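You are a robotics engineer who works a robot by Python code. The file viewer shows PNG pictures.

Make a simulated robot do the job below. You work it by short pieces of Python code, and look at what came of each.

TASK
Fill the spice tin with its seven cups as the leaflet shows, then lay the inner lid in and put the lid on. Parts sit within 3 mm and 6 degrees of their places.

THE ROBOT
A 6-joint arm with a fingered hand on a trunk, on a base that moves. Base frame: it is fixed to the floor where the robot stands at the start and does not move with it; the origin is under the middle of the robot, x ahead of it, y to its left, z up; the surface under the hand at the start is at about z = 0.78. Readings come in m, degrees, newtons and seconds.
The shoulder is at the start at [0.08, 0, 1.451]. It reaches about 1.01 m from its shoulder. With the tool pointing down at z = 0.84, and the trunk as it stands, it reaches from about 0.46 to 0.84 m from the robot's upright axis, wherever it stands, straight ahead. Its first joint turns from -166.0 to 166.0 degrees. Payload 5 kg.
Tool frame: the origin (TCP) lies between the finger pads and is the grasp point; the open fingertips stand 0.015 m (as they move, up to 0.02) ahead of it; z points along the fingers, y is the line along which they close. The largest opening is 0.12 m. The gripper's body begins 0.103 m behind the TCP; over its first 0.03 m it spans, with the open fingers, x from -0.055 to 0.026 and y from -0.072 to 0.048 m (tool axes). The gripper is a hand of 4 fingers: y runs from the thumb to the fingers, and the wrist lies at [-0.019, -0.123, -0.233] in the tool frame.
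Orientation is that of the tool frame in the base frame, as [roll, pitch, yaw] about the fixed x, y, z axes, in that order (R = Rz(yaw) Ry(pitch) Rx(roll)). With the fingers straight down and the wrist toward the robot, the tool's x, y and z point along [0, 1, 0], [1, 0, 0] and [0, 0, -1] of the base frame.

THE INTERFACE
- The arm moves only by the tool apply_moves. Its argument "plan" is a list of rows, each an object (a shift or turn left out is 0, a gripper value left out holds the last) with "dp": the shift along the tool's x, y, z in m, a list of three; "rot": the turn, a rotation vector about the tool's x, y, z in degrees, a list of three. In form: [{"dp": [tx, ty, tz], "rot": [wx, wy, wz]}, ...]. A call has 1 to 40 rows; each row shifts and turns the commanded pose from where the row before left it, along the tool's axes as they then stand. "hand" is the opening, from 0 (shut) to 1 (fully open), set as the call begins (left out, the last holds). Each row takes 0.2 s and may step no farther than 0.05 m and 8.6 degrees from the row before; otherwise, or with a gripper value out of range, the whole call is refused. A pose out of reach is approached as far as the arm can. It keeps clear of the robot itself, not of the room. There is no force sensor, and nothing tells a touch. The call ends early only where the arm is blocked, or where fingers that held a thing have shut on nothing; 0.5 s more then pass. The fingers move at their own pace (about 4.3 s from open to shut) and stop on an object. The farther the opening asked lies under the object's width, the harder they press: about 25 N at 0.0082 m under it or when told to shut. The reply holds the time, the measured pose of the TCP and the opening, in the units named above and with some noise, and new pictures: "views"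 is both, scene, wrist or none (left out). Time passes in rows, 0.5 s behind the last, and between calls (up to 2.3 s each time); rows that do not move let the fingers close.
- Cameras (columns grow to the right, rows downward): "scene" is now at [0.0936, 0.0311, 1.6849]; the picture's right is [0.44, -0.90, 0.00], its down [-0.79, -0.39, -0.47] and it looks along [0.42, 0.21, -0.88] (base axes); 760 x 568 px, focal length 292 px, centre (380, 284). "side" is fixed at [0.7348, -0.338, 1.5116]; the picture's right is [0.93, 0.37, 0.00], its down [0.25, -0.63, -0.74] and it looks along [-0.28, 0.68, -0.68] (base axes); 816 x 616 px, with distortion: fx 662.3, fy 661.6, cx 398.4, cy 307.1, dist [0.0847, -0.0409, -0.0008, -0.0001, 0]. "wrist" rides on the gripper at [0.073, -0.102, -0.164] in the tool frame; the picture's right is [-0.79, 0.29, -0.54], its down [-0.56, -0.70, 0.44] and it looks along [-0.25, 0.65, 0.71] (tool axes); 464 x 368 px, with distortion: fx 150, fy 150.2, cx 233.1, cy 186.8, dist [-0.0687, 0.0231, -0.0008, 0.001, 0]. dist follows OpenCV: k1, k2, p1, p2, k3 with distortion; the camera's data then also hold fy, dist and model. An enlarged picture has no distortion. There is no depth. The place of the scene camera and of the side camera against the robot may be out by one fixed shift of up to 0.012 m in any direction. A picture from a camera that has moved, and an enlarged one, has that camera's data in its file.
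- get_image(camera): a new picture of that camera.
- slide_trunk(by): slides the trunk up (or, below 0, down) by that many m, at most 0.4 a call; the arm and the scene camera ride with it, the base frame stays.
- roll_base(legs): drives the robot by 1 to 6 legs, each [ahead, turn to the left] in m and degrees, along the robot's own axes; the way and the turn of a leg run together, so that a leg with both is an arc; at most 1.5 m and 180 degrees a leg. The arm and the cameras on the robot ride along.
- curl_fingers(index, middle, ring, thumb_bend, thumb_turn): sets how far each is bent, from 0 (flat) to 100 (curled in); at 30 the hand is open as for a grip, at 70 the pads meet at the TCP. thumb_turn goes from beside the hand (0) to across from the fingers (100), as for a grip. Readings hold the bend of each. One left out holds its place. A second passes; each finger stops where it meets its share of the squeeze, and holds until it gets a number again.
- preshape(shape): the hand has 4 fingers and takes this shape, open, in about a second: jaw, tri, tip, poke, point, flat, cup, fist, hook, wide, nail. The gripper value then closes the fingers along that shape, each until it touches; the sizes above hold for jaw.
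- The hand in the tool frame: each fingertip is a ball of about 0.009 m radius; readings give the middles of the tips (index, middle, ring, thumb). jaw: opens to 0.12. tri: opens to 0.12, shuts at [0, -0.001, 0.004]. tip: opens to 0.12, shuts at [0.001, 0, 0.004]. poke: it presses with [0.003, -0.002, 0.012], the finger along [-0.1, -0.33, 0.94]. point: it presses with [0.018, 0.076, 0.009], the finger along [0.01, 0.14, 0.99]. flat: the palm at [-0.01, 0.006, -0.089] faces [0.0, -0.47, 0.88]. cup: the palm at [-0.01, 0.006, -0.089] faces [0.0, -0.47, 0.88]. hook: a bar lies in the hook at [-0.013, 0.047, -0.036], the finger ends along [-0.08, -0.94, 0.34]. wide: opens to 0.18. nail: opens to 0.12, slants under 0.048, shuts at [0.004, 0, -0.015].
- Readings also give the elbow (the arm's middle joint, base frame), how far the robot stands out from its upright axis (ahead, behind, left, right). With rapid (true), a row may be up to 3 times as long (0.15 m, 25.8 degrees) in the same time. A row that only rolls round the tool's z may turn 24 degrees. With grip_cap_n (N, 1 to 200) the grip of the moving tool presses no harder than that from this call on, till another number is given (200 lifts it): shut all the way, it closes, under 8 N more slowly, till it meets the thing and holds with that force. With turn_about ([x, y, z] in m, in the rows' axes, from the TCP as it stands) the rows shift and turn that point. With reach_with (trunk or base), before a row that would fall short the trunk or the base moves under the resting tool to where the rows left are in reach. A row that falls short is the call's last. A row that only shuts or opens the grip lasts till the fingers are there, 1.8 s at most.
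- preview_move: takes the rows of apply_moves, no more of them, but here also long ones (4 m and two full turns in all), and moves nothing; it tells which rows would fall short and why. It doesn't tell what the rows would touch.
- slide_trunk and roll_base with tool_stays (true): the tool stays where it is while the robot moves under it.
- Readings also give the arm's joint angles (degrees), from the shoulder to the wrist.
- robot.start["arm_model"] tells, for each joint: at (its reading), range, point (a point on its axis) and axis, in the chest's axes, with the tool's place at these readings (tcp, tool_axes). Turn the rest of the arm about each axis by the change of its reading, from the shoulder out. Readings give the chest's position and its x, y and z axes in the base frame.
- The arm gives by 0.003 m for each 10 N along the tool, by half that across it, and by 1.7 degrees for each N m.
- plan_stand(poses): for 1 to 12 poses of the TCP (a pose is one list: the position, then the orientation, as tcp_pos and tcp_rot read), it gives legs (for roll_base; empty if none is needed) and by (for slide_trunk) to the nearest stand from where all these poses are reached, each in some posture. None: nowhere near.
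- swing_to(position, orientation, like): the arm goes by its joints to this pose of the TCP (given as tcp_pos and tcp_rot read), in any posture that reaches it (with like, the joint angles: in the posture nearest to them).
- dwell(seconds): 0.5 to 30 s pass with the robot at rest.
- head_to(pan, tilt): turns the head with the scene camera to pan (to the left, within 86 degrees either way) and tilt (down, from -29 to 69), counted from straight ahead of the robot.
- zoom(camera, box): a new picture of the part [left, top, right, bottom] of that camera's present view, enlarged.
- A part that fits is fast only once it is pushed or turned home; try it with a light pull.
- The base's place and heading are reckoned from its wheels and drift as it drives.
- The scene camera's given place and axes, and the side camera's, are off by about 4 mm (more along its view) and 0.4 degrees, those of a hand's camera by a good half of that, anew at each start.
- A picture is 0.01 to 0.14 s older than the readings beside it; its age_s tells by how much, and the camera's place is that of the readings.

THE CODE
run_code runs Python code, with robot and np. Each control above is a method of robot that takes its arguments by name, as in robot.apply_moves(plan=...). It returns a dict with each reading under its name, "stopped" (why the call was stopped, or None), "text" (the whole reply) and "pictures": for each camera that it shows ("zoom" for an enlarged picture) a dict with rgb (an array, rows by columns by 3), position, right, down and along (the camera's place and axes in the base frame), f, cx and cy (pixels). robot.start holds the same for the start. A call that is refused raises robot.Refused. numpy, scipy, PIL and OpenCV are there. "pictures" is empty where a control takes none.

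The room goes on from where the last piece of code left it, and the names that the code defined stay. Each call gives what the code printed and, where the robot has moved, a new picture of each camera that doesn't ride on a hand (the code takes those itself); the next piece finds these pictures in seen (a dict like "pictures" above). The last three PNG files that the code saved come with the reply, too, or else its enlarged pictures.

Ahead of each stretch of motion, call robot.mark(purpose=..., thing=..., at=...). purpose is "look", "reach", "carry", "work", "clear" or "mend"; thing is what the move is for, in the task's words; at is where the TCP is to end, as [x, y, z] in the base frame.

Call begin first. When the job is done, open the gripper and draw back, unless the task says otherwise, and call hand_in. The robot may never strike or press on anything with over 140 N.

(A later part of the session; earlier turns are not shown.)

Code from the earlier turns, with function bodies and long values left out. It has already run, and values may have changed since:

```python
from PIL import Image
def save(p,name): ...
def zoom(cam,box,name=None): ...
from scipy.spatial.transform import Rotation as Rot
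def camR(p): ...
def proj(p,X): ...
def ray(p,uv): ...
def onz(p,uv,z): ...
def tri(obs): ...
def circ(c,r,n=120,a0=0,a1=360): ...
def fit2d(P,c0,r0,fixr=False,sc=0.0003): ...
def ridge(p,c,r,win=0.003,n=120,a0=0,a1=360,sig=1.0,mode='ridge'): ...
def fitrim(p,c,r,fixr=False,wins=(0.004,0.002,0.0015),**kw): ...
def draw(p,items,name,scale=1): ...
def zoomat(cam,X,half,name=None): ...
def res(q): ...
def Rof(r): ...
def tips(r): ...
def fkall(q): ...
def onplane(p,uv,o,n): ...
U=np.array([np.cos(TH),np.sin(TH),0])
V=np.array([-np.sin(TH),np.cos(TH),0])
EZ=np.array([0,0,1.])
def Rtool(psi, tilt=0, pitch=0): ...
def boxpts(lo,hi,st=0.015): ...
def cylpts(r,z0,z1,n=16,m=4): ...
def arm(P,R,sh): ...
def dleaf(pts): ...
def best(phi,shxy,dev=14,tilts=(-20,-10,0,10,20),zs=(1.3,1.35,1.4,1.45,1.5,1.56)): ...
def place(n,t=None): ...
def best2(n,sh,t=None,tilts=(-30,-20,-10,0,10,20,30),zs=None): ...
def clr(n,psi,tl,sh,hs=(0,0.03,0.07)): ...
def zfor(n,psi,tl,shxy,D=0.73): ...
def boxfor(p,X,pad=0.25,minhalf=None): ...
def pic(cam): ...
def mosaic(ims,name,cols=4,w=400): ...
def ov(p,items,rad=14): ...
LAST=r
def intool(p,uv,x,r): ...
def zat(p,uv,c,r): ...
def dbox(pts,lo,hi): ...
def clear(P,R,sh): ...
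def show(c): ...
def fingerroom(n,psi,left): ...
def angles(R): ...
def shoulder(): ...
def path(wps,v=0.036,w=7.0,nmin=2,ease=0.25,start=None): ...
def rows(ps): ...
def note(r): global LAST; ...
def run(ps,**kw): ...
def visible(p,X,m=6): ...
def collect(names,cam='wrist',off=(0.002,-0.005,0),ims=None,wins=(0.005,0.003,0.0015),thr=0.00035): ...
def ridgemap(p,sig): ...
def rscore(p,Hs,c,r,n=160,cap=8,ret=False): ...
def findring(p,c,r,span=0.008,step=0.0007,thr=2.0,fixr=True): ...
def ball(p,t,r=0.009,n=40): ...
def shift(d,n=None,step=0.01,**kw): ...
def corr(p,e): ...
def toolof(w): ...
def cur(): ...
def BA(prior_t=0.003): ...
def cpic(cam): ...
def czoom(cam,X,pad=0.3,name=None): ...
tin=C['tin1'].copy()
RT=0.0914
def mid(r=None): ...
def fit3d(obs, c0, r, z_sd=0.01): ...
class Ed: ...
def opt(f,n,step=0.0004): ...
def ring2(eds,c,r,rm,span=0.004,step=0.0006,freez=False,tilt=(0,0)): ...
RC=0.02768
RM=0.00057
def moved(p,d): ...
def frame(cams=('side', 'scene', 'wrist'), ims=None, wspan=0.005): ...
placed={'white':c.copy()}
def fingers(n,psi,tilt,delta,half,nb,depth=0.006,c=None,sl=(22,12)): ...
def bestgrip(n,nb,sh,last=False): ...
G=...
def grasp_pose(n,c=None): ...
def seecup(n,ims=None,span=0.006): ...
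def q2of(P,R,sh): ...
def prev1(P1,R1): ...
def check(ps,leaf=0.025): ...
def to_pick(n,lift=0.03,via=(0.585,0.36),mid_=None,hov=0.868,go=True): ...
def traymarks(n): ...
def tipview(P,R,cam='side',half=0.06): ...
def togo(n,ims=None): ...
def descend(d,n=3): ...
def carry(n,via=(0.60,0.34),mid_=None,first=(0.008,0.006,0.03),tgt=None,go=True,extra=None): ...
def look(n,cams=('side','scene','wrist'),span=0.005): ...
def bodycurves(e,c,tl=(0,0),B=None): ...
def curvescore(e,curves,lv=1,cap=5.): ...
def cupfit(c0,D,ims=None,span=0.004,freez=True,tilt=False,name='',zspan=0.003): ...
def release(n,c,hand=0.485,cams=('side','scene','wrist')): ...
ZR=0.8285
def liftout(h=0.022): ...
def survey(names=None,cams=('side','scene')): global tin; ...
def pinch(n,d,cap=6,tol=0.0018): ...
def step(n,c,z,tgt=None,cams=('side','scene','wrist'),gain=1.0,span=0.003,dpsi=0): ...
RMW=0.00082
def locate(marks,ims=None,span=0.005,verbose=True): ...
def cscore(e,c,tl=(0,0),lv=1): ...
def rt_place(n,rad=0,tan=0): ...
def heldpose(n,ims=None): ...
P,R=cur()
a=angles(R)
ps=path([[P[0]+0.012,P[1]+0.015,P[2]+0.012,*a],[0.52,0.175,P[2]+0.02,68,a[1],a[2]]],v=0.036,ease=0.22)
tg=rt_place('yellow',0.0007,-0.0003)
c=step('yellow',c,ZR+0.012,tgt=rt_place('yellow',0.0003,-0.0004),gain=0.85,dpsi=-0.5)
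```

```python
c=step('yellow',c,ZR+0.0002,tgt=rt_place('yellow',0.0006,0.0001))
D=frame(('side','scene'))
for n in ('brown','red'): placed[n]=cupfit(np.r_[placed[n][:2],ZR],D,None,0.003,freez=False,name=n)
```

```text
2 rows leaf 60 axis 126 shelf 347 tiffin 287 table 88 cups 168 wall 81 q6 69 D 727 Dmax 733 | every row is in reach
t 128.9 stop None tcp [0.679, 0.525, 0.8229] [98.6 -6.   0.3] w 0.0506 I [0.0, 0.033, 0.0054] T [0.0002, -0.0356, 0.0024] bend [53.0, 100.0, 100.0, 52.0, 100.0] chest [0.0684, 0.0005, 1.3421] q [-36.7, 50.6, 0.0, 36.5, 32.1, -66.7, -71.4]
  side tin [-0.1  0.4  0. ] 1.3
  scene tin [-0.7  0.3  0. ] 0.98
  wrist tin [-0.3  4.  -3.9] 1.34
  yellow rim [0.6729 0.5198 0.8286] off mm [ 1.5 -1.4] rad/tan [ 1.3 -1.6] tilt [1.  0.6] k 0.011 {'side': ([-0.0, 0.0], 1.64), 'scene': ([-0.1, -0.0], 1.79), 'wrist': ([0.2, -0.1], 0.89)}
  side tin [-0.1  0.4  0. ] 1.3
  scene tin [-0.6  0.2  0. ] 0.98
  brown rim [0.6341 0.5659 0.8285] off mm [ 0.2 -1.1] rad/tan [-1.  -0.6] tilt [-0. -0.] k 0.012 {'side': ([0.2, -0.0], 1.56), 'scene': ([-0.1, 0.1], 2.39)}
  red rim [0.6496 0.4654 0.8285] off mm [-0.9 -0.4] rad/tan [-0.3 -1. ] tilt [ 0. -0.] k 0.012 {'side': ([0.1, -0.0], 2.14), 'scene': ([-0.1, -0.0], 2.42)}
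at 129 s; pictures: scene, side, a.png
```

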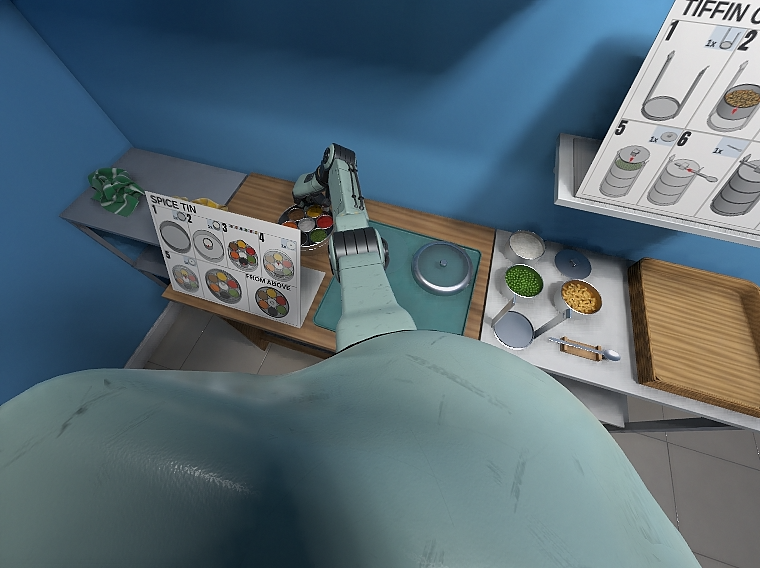

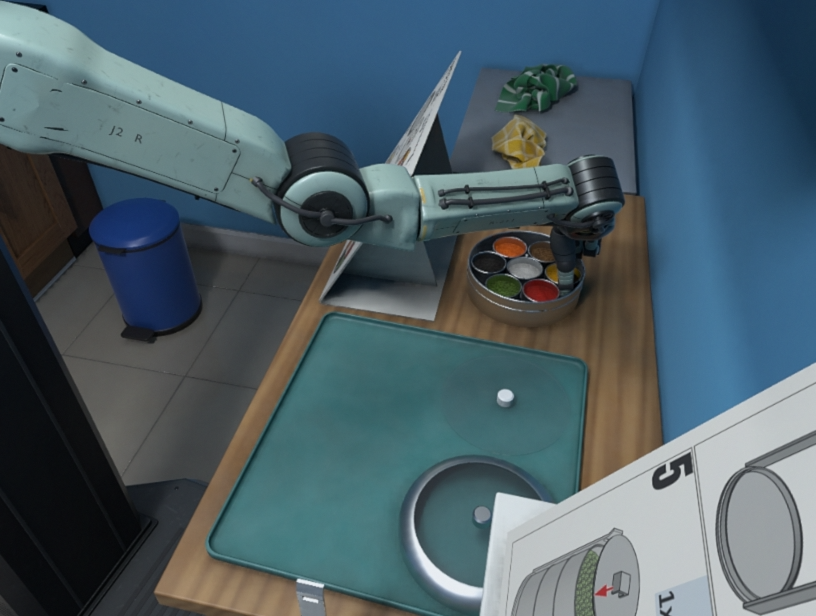

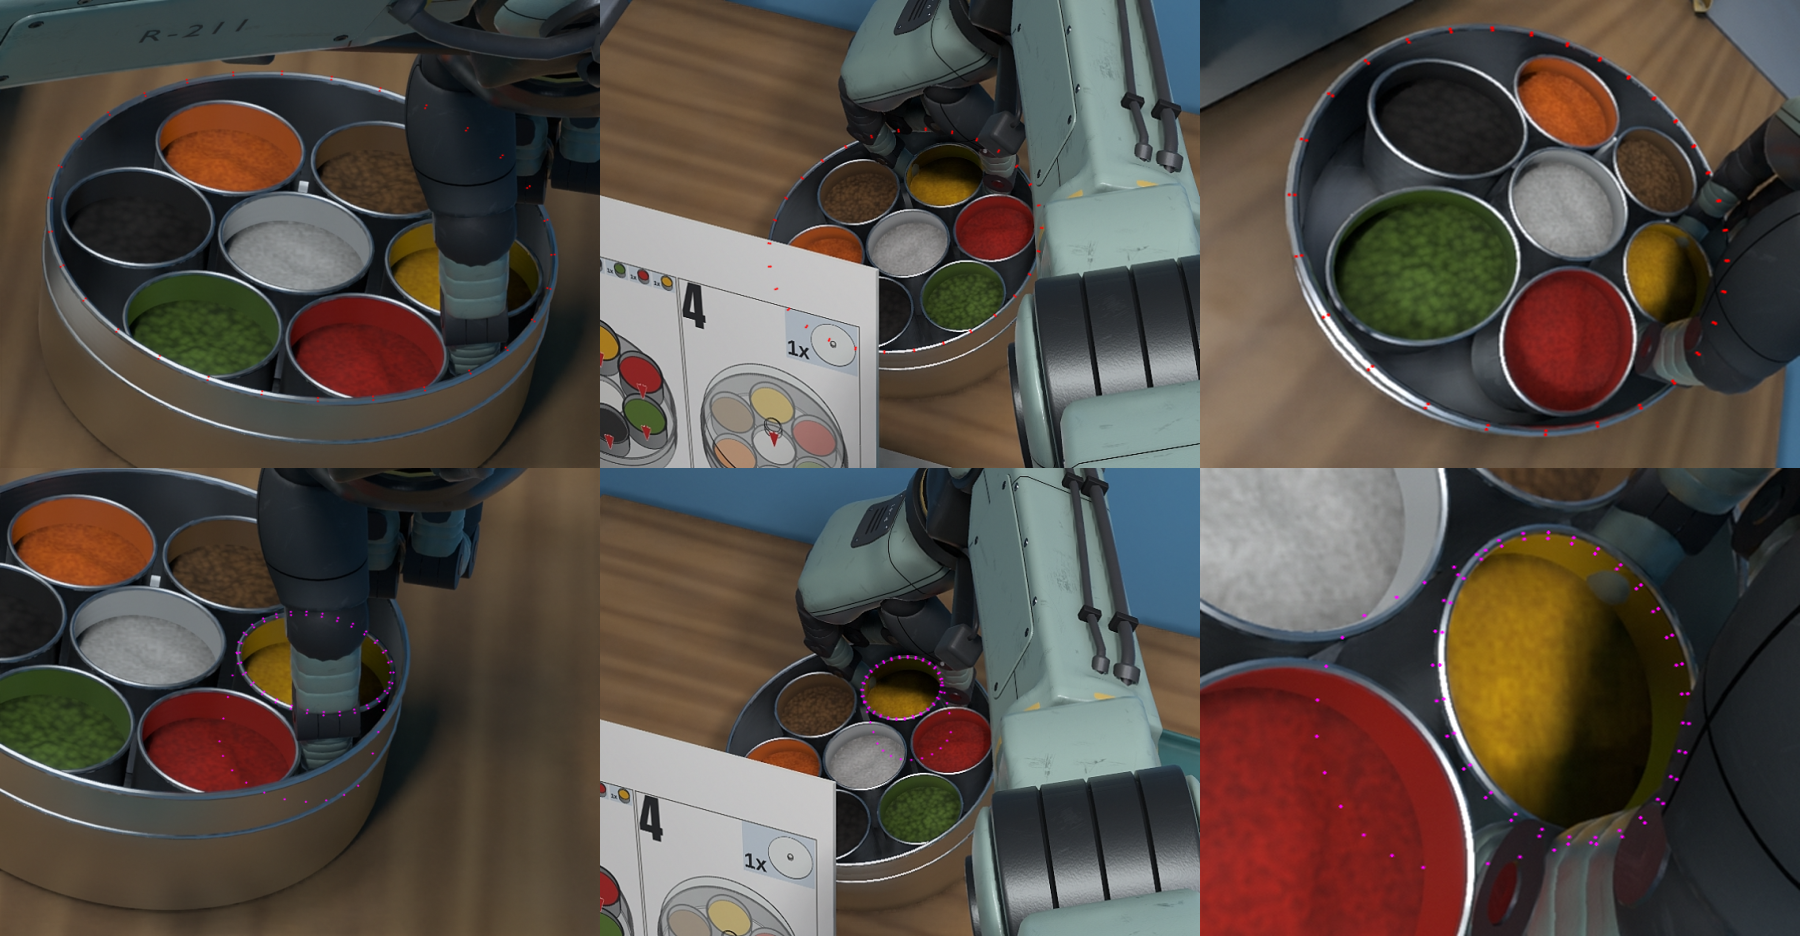

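```python
c=step('yellow',c,c[2]+0.0005,tgt=rt_place('yellow',0.0009,0.0003),dpsi=0.6)
D=frame(('side','scene'))
for n in ('brown','red'): placed[n]=cupfit(np.r_[placed[n][:2],ZR],D,None,0.003,freez=False,name=n)
```

```text
1 rows leaf 59 axis 127 shelf 347 tiffin 290 table 87 cups 167 wall 81 q6 66 D 733 Dmax 735 | every row is in reach
t 129.3 stop None tcp [0.6766, 0.5291, 0.8236] [99.  -6.   0.4] w 0.0506 I [0.0, 0.033, 0.0054] T [0.0002, -0.0356, 0.0024] bend [53.0, 100.0, 100.0, 52.0, 100.0] chest [0.0686, 0.0007, 1.3421] q [-36.9, 51.1, 0.0, 35.6, 32.3, -66.5, -71.9]
  side tin [-0.1  0.4  0. ] 1.29
  scene tin [-0.6  0.3  0. ] 0.96
  wrist tin [ 0.3  4.7 -3.9] 1.38
  yellow rim [0.6718 0.523  0.8285] off mm [0.4 1.8] rad/tan [0.7 1.7] tilt [-0.7 -0.1] k 0.009 {'side': ([0.0, 0.1], 1.65), 'scene': ([0.2, 0.3], 1.73), 'wrist': ([-0.3, -0.1], 0.95)}
  side tin [-0.1  0.4  0. ] 1.29
  scene tin [-0.6  0.3  0. ] 0.97
  brown rim [0.6333 0.5666 0.8285] off mm [-0.6 -0.4] rad/tan [-0.6  0.4] tilt [-0. -0.] k 0.012 {'side': ([0.2, -0.1], 1.63), 'scene': ([-0.1, 0.1], 2.49)}
  red rim [0.6497 0.4653 0.8285] off mm [-0.8 -0.5] rad/tan [-0.1 -1. ] tilt [0. 0.] k 0.012 {'side': ([0.1, 0.1], 2.15), 'scene': ([-0.1, -0.0], 2.09)}
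at 129 s; pictures: scene, side, a.png
```

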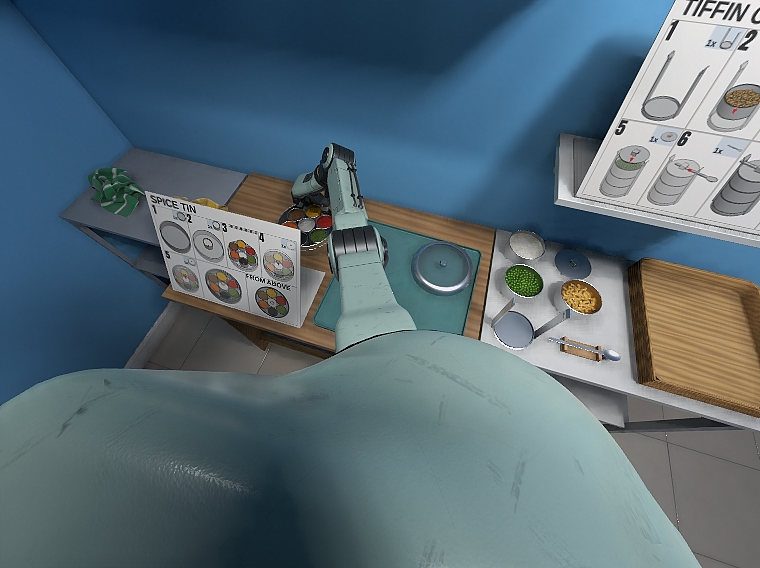

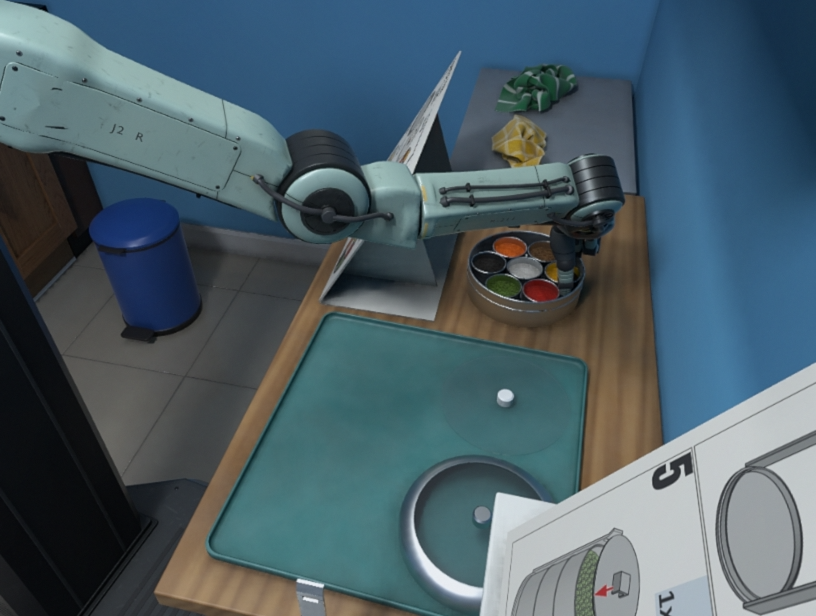

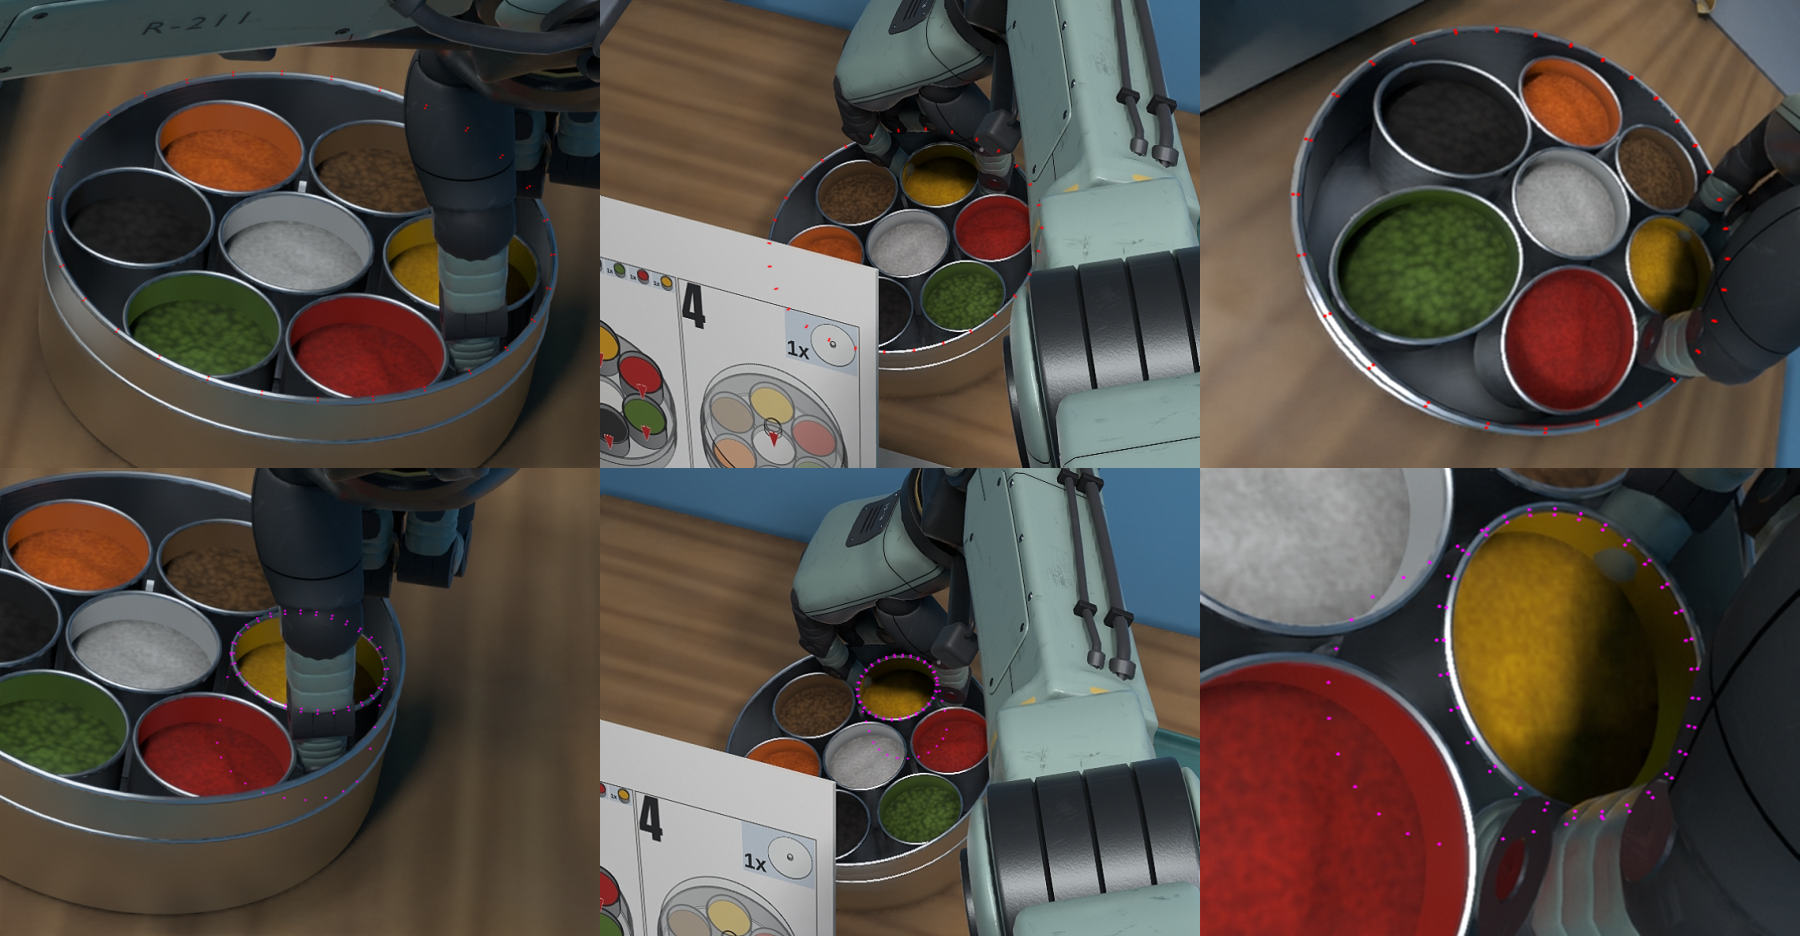

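```python
c=release('yellow',c,hand=0.47); placed['yellow']=c
D=frame(('side','scene'))
for n in ('brown','red'): placed[n]=cupfit(np.r_[placed[n][:2],ZR],D,None,0.003,freez=False,name=n)
```

```text
t 130.4 stop None tcp [0.6767, 0.5293, 0.8236] [99.  -6.   0.3] w 0.0551 I [0.0004, 0.0355, 0.0055] T [-0.0009, -0.0394, 0.0033] bend [51.0, 100.0, 100.0, 52.0, 100.0] chest [0.0685, 0.0006, 1.3421] q [-36.9, 51.2, 0.0, 35.5, 32.3, -66.4, -72.0]
  side tin [-0.1  0.4  0. ] 1.29
  scene tin [-0.6  0.3  0. ] 0.91
  wrist tin [ 0.4  4.6 -3.7] 1.36
  yellow rim [0.6721 0.5232 0.8285] off mm [0.7 1.9] rad/tan [1.  1.8] tilt [-0.  -0.3] k 0.026 {'side': ([-0.1, -0.0], 1.66), 'scene': ([0.0, -0.2], 1.96), 'wrist': ([-0.2, 1.7], 1.39)}
  side tin [-0.1  0.4  0. ] 1.29
  scene tin [-0.6  0.3  0. ] 0.92
  brown rim [0.6328 0.5671 0.8285] off mm [-1.1  0. ] rad/tan [-0.3  1. ] tilt [0. 0.] k 0.012 {'side': ([0.1, -0.1], 1.64), 'scene': ([-0.0, 0.1], 2.57)}
  red rim [0.6497 0.4653 0.8285] off mm [-0.8 -0.5] rad/tan [-0.1 -0.9] tilt [0. 0.] k 0.012 {'side': ([-0.0, 0.1], 2.14), 'scene': ([-0.0, -0.1], 2.1)}
at 130 s; pictures: scene, side, a.png
```

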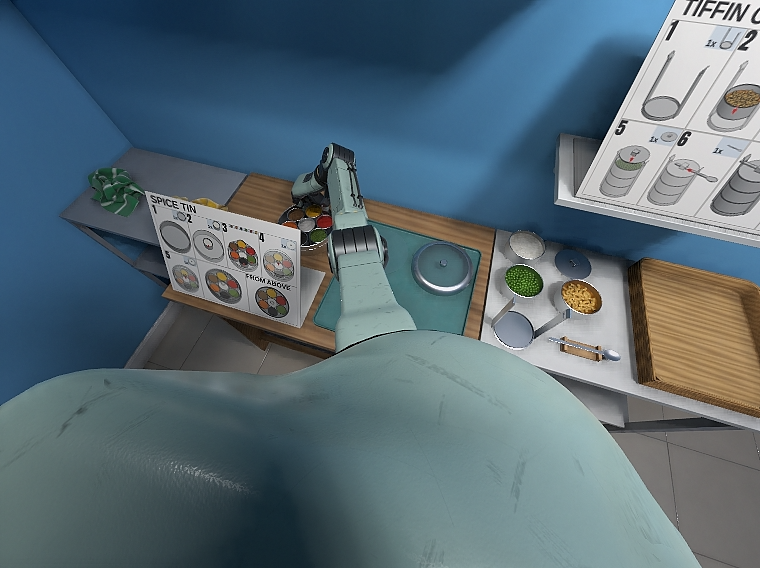

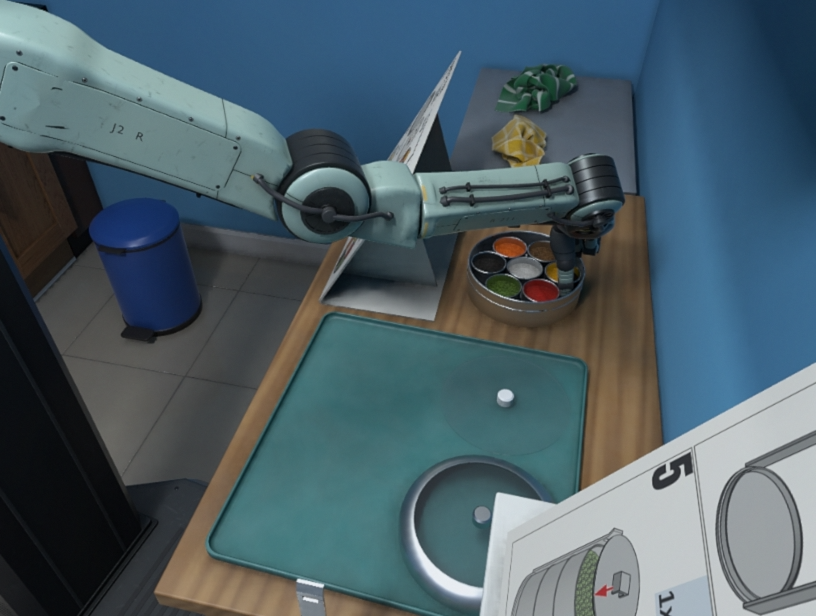

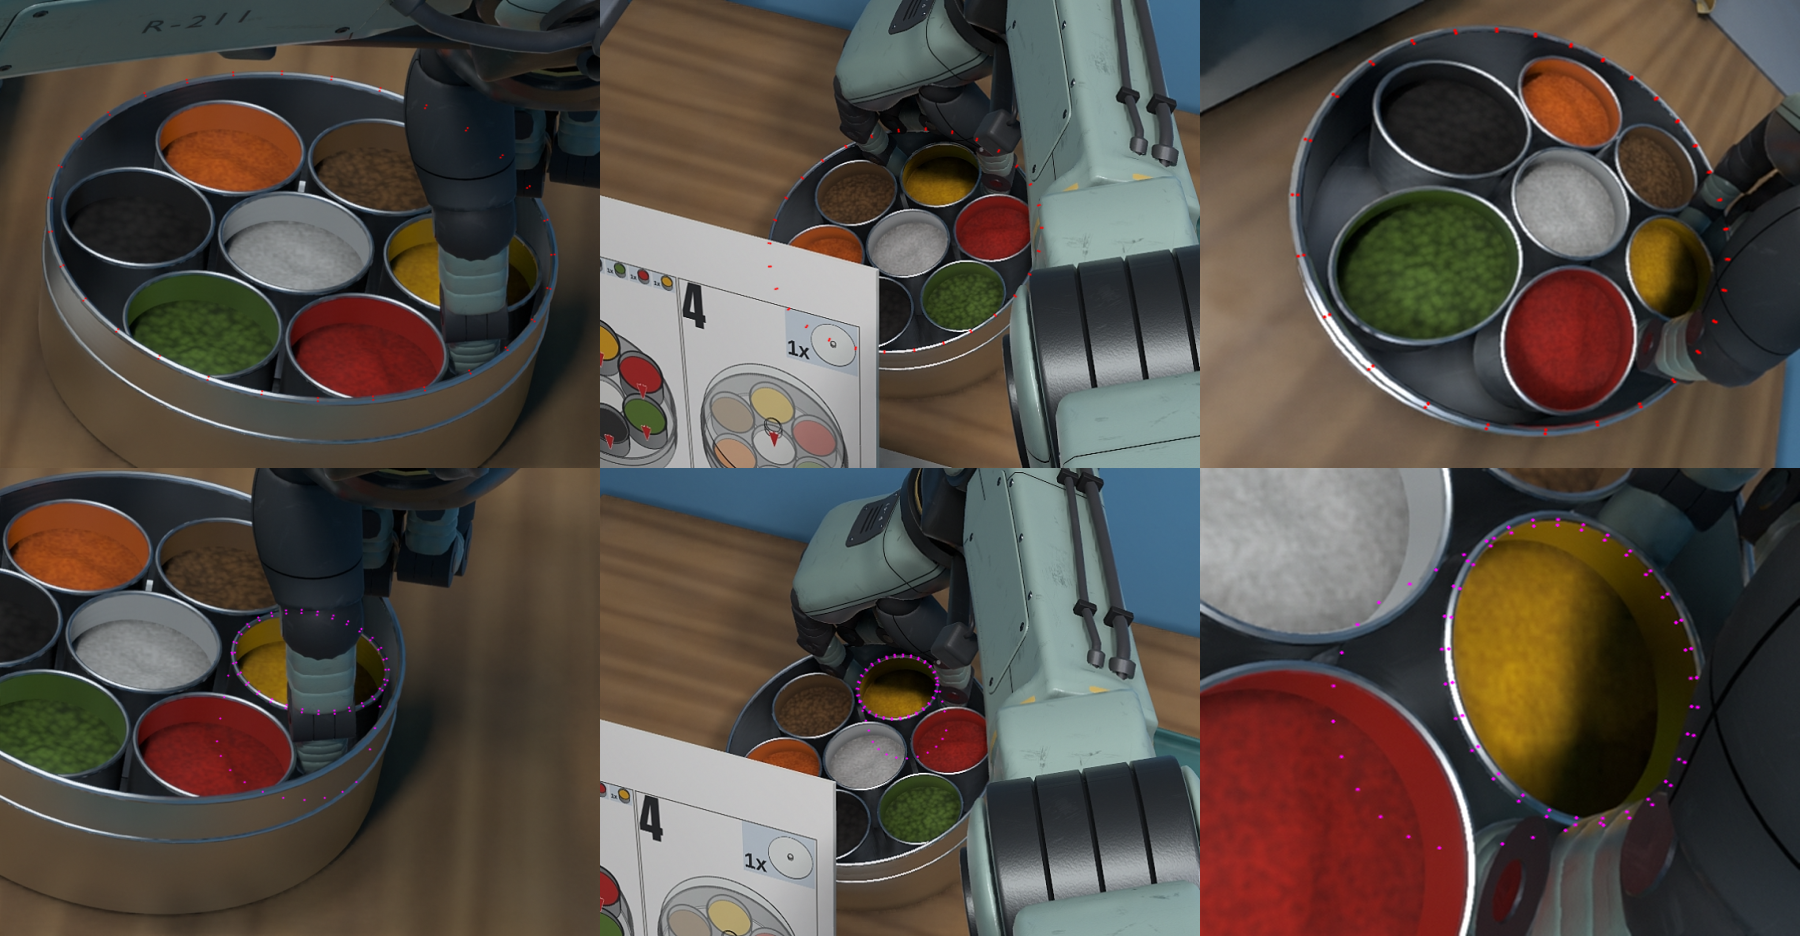

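```python
P,R=cur(); R1=Rot.from_euler('z',0.6,degrees=True).as_matrix()@R; P1=P-V*0.0009+U*0.0002+[0,0,0.002]
run([(P,R),(P1,R1),(P1+[0,0,0.004],R1),(P1+[0,0,0.012],R1),(P1+[0,0,0.026],R1)])
ims=survey(); mosaic(ims,'a.png',2,800)
```

```text
t 131.7 stop None tcp [0.6766, 0.528, 0.8505] [99.5 -5.9  0.3] w 0.0565 I [0.0002, 0.0371, 0.0044] T [-0.0001, -0.0387, 0.0027] bend [50.0, 93.0, 95.0, 51.0, 100.0] chest [0.0684, 0.0005, 1.3421] q [-36.8, 50.2, 0.0, 42.1, 31.4, -71.5, -69.3]
  side tin [-0.1  0.4  0. ] 1.36
  scene tin [-0.6  0.4  0. ] 1.14
  white rim [0.6127 0.5117 0.8285] off mm [-0.3  0. ] rad/tan [-0.3  0. ] tilt [ 0. -0.] k 0.012 {'side': ([0.0, -0.1], 2.03), 'scene': ([0.1, 0.1], 2.25)}
  brown rim [0.6327 0.5671 0.8285] off mm [-1.2  0.1] rad/tan [-0.3  1.2] tilt [ 0. -0.] k 0.012 {'side': ([0.1, -0.2], 2.15), 'scene': ([-0.0, 0.1], 2.84)}
  orange rim [0.5761 0.5563 0.8285] off mm [ 0.6 -1.1] rad/tan [-1.3  0.2] tilt [ 0. -0.] k 0.012 {'side': ([-0.1, 0.1], 2.38), 'scene': ([0.5, -0.4], 1.32)}
  black rim [0.5547 0.5038 0.8285] off mm [0.1 1.7] rad/tan [-0.4 -1.6] tilt [ 0. -0.] k 0.012 {'side': ([-0.0, -0.1], 2.66), 'scene': ([0.2, 0.3], 1.13)}
  green rim [0.5927 0.4557 0.8285] off mm [ 0.6 -0.6] rad/tan [0.3 0.8] tilt [-0. -0.] k 0.012 {'side': ([0.0, 0.1], 2.05), 'scene': ([-0.0, -0.0], 2.15)}
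  red rim [0.6497 0.4653 0.8285] off mm [-0.8 -0.5] rad/tan [-0.1 -1. ] tilt [0. 0.] k 0.012 {'side': ([0.1, 0.1], 2.15), 'scene': ([-0.1, -0.1], 2.19)}
  yellow rim [0.6721 0.5229 0.8285] off mm [0.7 1.7] rad/tan [0.9 1.6] tilt [0. 0.] k 0.012 {'side': ([0.0, -0.0], 1.8), 'scene': ([-0.0, 0.1], 2.11)}
at 132 s; pictures: scene, side, a.png
```

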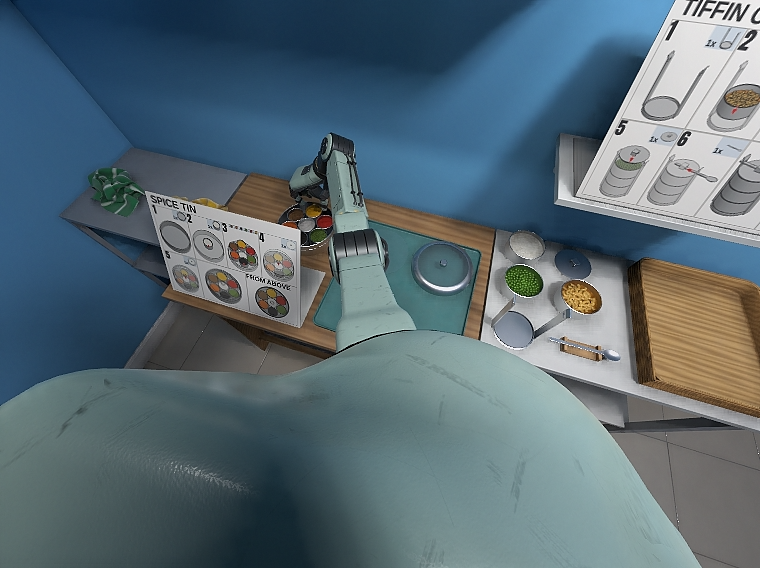

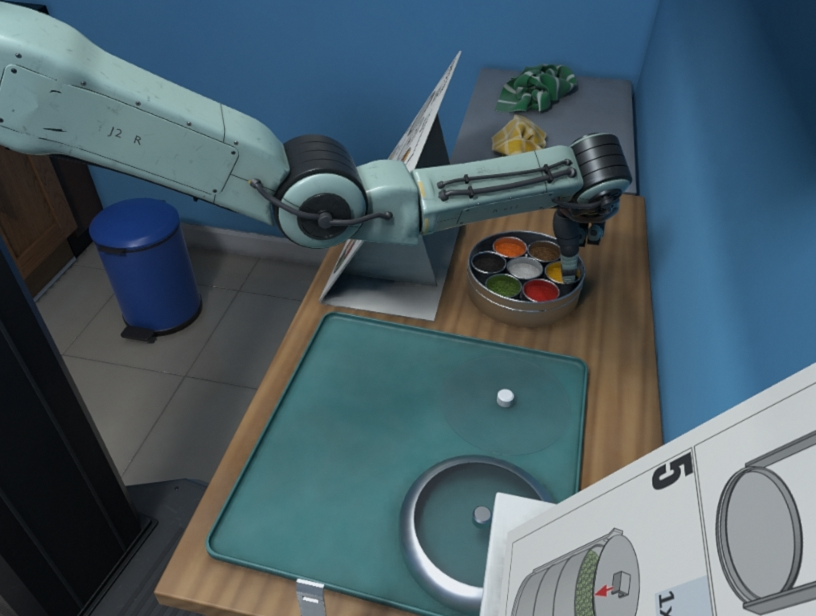

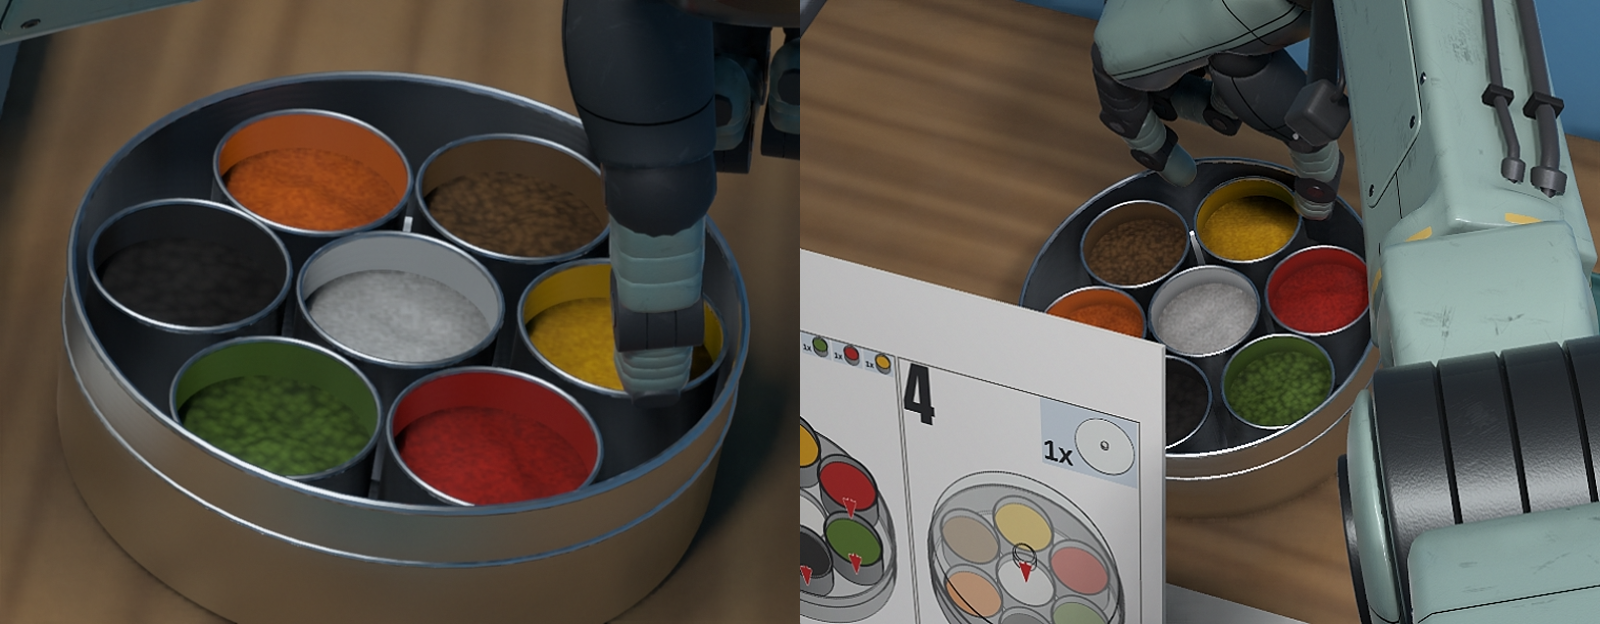

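```python
def room(x): return min(0.0900-np.linalg.norm(x-tin[:2])-0.002,*[np.linalg.norm(x-placed[m][:2])-0.0285 for m in ('black','orange')])-0.009
x0=np.array([0.541,0.539]); dx,s=opt(lambda q:room(x0+q)*1e3,2); gp=np.r_[x0+dx,ZR+0.0005]; print(gp,s)
Rn=Rtool(93,10); Pn=gp-Rn@np.array([-0.0002,0.0644,0.0046])+[0.0003,0.004,-0.001]
print('thumb from tin centre',np.linalg.norm((Pn+Rn@[0,-0.0697,0.002])[:2]-tin[:2]))
P,R=cur(); ps=path([[P[0]-0.02,P[1]-0.005,0.858,98,-3],[Pn[0]+0.003,Pn[1],0.858,93,10],[Pn[0],Pn[1],Pn[2]+0.018,93,10]],v=0.02)
if check(ps):
    robot.mark(purpose='mend',thing='black cup',at=Pn.tolist()); run(ps,hand=1.0)
def loc_tin(ims=None,names=('white','black','green','red','orange')):
    P,R=cur(); D=frame(('wrist',),None,0.007); x0=np.r_[-D['wrist'],0,0,0]; w=cpic('wrist')
    eds=[(Ed(czoom('wrist',circ(tin,RT,24),0.08)),tin,RT,RM)]+[(Ed(czoom('wrist',circ(placed[n]+x0[:3],0.034,16),0.05),(2.5,1.1)),placed[n],RC,RMW) for n in names if visible(w,circ(placed[n],RC,12))]
    def f(x):
        Rr=Rot.from_rotvec(x[3:]).as_matrix(); n_=Rr@EZ
        return sum(e.score(P+Rr@(c-P)+x[:3],r,rm,1,n_[:2]/n_[2]) for e,c,r,rm in eds)-0.03*np.sum((x[3:]/0.008)**2)
    best=(-1,)
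    for dz in (-0.001,0,0.001,0.002):
        x=x0+[0,0,dz,0,0,0]
        for it in range(2): dx,s=opt(lambda q:f(x+q),6,[0.0005]*3+[0.004]*3); x=x+dx
        if s>best[0]: best=(s,x)
    x=best[1]; Rr=Rot.from_rotvec(x[3:]).as_matrix(); print('  reading-true',(x[:3]*1e3).round(1),np.degrees(x[3:]).round(2))
    return P-Rr.T@x[:3],Rr.T@R
P,R=loc_tin(); tp=P+R@np.array(LAST['fingertips'][0]); print('index - gap',(tp-gp)*1e3)
zz=czoom('side',circ(gp,0.05,12),0.1); Image.fromarray(ov(zz,[(ball(zz,P+R@np.array(LAST['fingertips'][i])),(255,0,0)) for i in (0,3)])).save('a.png')
```

```text
[0.5408 0.5401 0.829 ] 1.3977571539328781
thumb from tin centre 0.12033539439471024
10 rows leaf 27 axis 110 shelf 348 tiffin 246 table 107 cups 110 wall 80 q6 90 D 642 Dmax 726 | every row is in reach
t 134.0 stop None tcp [0.5451, 0.4777, 0.8504] [93.3 10.2  0.4] w 0.1134 I [0.0003, 0.0668, 0.0038] T [-0.0001, -0.07, 0.0022] bend [31.0, 93.0, 95.0, 33.0, 97.0] chest [0.0687, 0.0007, 1.3421] q [-37.7, 32.2, 0.0, 74.4, 34.8, -90.8, -46.6]
  wrist tin [ 0.3  6.  -2.8] 1.01
  reading-true [-0.7  4.4 -0.4] [-0.27 -0.15  0.13]
index - gap [ 0.2865 -0.0874 19.3987]
at 138 s; pictures: scene, side, a.png
```

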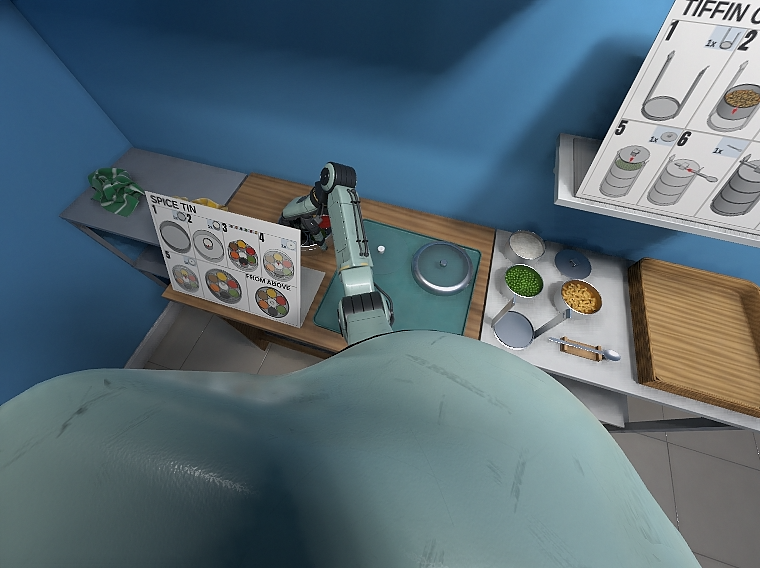

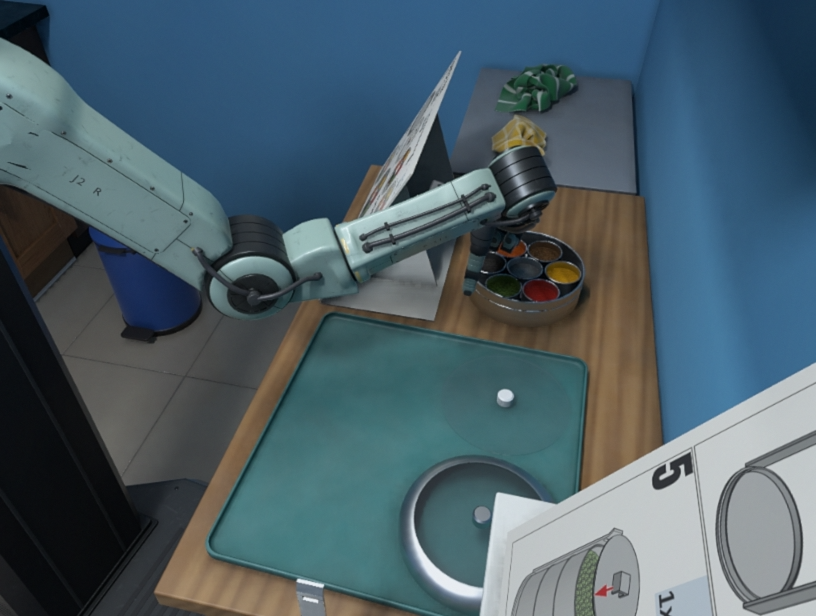

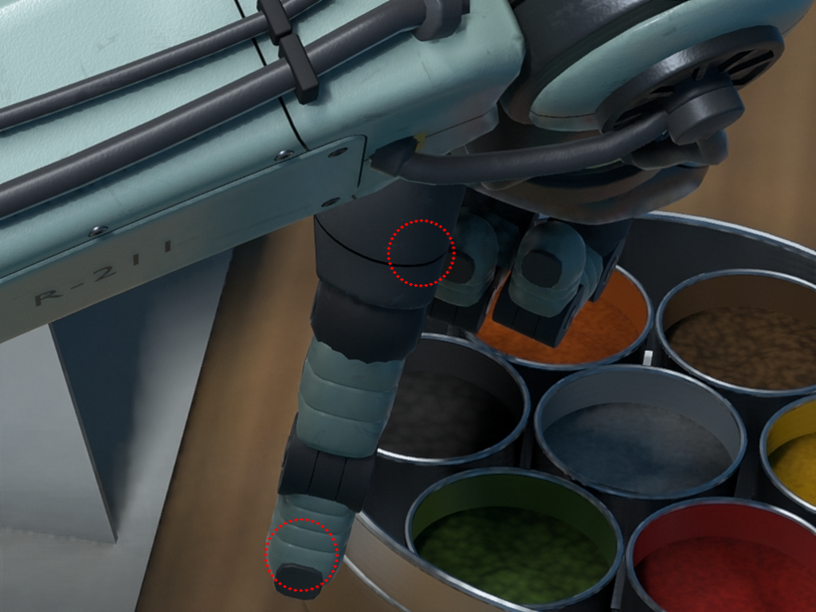

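```python
descend(gp-tp-[0,0,0.0005],3)
def gapcheck():
    D=frame(('side','scene'))
    for n in ('black','orange'): placed[n]=cupfit(np.r_[placed[n][:2],ZR],D,None,0.003,freez=False,name=n)
    P,R=loc_tin(); tp=P+R@np.array(LAST['fingertips'][0]); g=np.linalg.norm(tp[:2]-placed['black'][:2])-0.0285-0.009
    print('index - gap',((tp-gp)*1e3).round(1),'gap to black',round(g*1e3,1)); return g
g=gapcheck(); czoom('wrist',circ(gp+[0.005,-0.015,0],0.045,12),0.05,'a.png')
```

```text
t 141.4 stop None tcp [0.5459, 0.4774, 0.8325] [93.2 10.3  0.5] w 0.1134 I [0.0003, 0.0668, 0.0038] T [-0.0001, -0.07, 0.0022] bend [31.0, 93.0, 95.0, 33.0, 97.0] chest [0.0686, 0.0006, 1.3421] q [-37.8, 31.9, 0.0, 71.8, 34.8, -88.5, -48.1]
  side tin [-0.1  0.5  0. ] 1.08
  scene tin [-0.3  0.2  0. ] 0.63
  black rim [0.5548 0.504  0.8285] off mm [0.2 1.9] rad/tan [-0.5 -1.8] tilt [0. 0.] k 0.012 {'side': ([-0.0, -0.2], 0.77), 'scene': ([0.0, 0.2], 1.0)}
  orange rim [0.5761 0.5562 0.8285] off mm [ 0.6 -1.3] rad/tan [-1.4  0.4] tilt [-0.  0.] k 0.012 {'side': ([0.0, 0.0], 0.92), 'scene': ([1.3, 0.2], 0.5)}
  wrist tin [ 0.2  6.5 -3.3] 0.94
  reading-true [-0.7  4.5 -1.5] [-0.42 -0.04  0.31]
index - gap [0.6 1.4 1.5] gap to black 2.4
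at 151 s; pictures: scene, side, a.png
```

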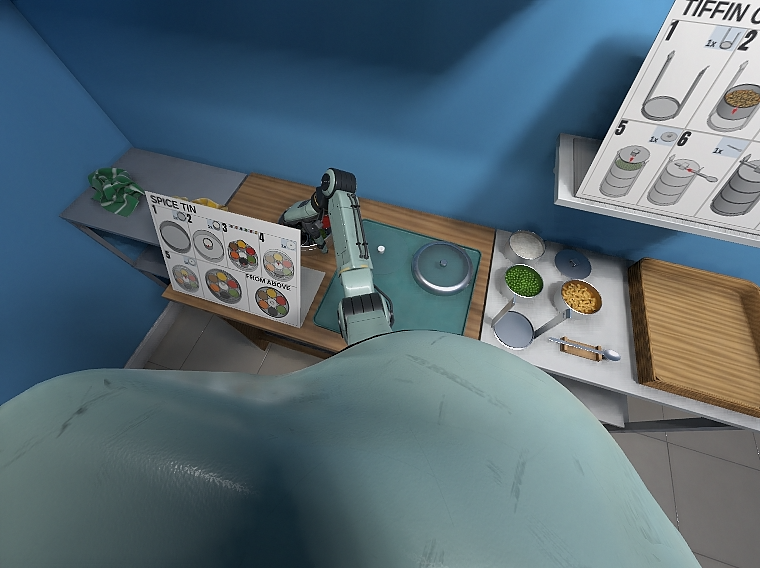

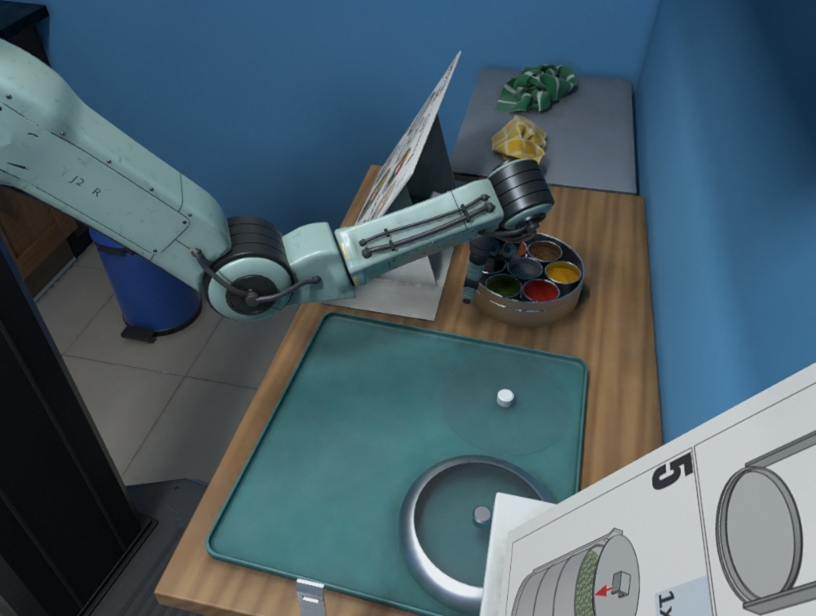

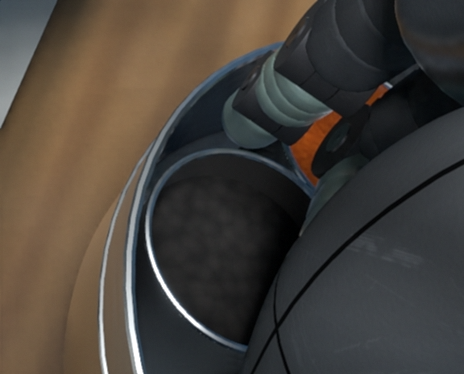

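```python
shift([0.0001,-0.0036,-0.0008],2); g=gapcheck(); _=czoom('wrist',circ(gp+[0.005,-0.015,0],0.045,12),0.05,'a.png')
```

```text
t 154.1 stop None tcp [0.5457, 0.4741, 0.8318] [93.3 10.1  0.4] w 0.1134 I [0.0003, 0.0668, 0.0038] T [-0.0001, -0.07, 0.0022] bend [30.0, 93.0, 95.0, 33.0, 97.0] chest [0.0685, 0.0005, 1.3421] q [-37.5, 31.4, 0.0, 72.6, 34.9, -88.7, -48.3]
  side tin [-0.1  0.5  0. ] 1.01
  scene tin [-0.3  0.3  0. ] 0.73
  black rim [0.5549 0.5035 0.8285] off mm [0.3 1.4] rad/tan [-0.5 -1.3] tilt [-0.  0.] k 0.012 {'side': ([0.0, -0.1], 0.79), 'scene': ([0.1, 0.1], 0.95)}
  orange rim [0.5761 0.5562 0.8285] off mm [ 0.6 -1.3] rad/tan [-1.4  0.3] tilt [-0.  0.] k 0.012 {'side': ([-0.3, 0.6], 0.84), 'scene': ([1.1, 0.1], 0.52)}
  wrist tin [-0.8  5.4 -2.4] 0.91
  reading-true [-1.3  4.  -2.4] [-0.27 -0.07  0.2 ]
index - gap [ 0.2 -2.6  0.5] gap to black -0.8
at 164 s; pictures: scene, side, a.png
```

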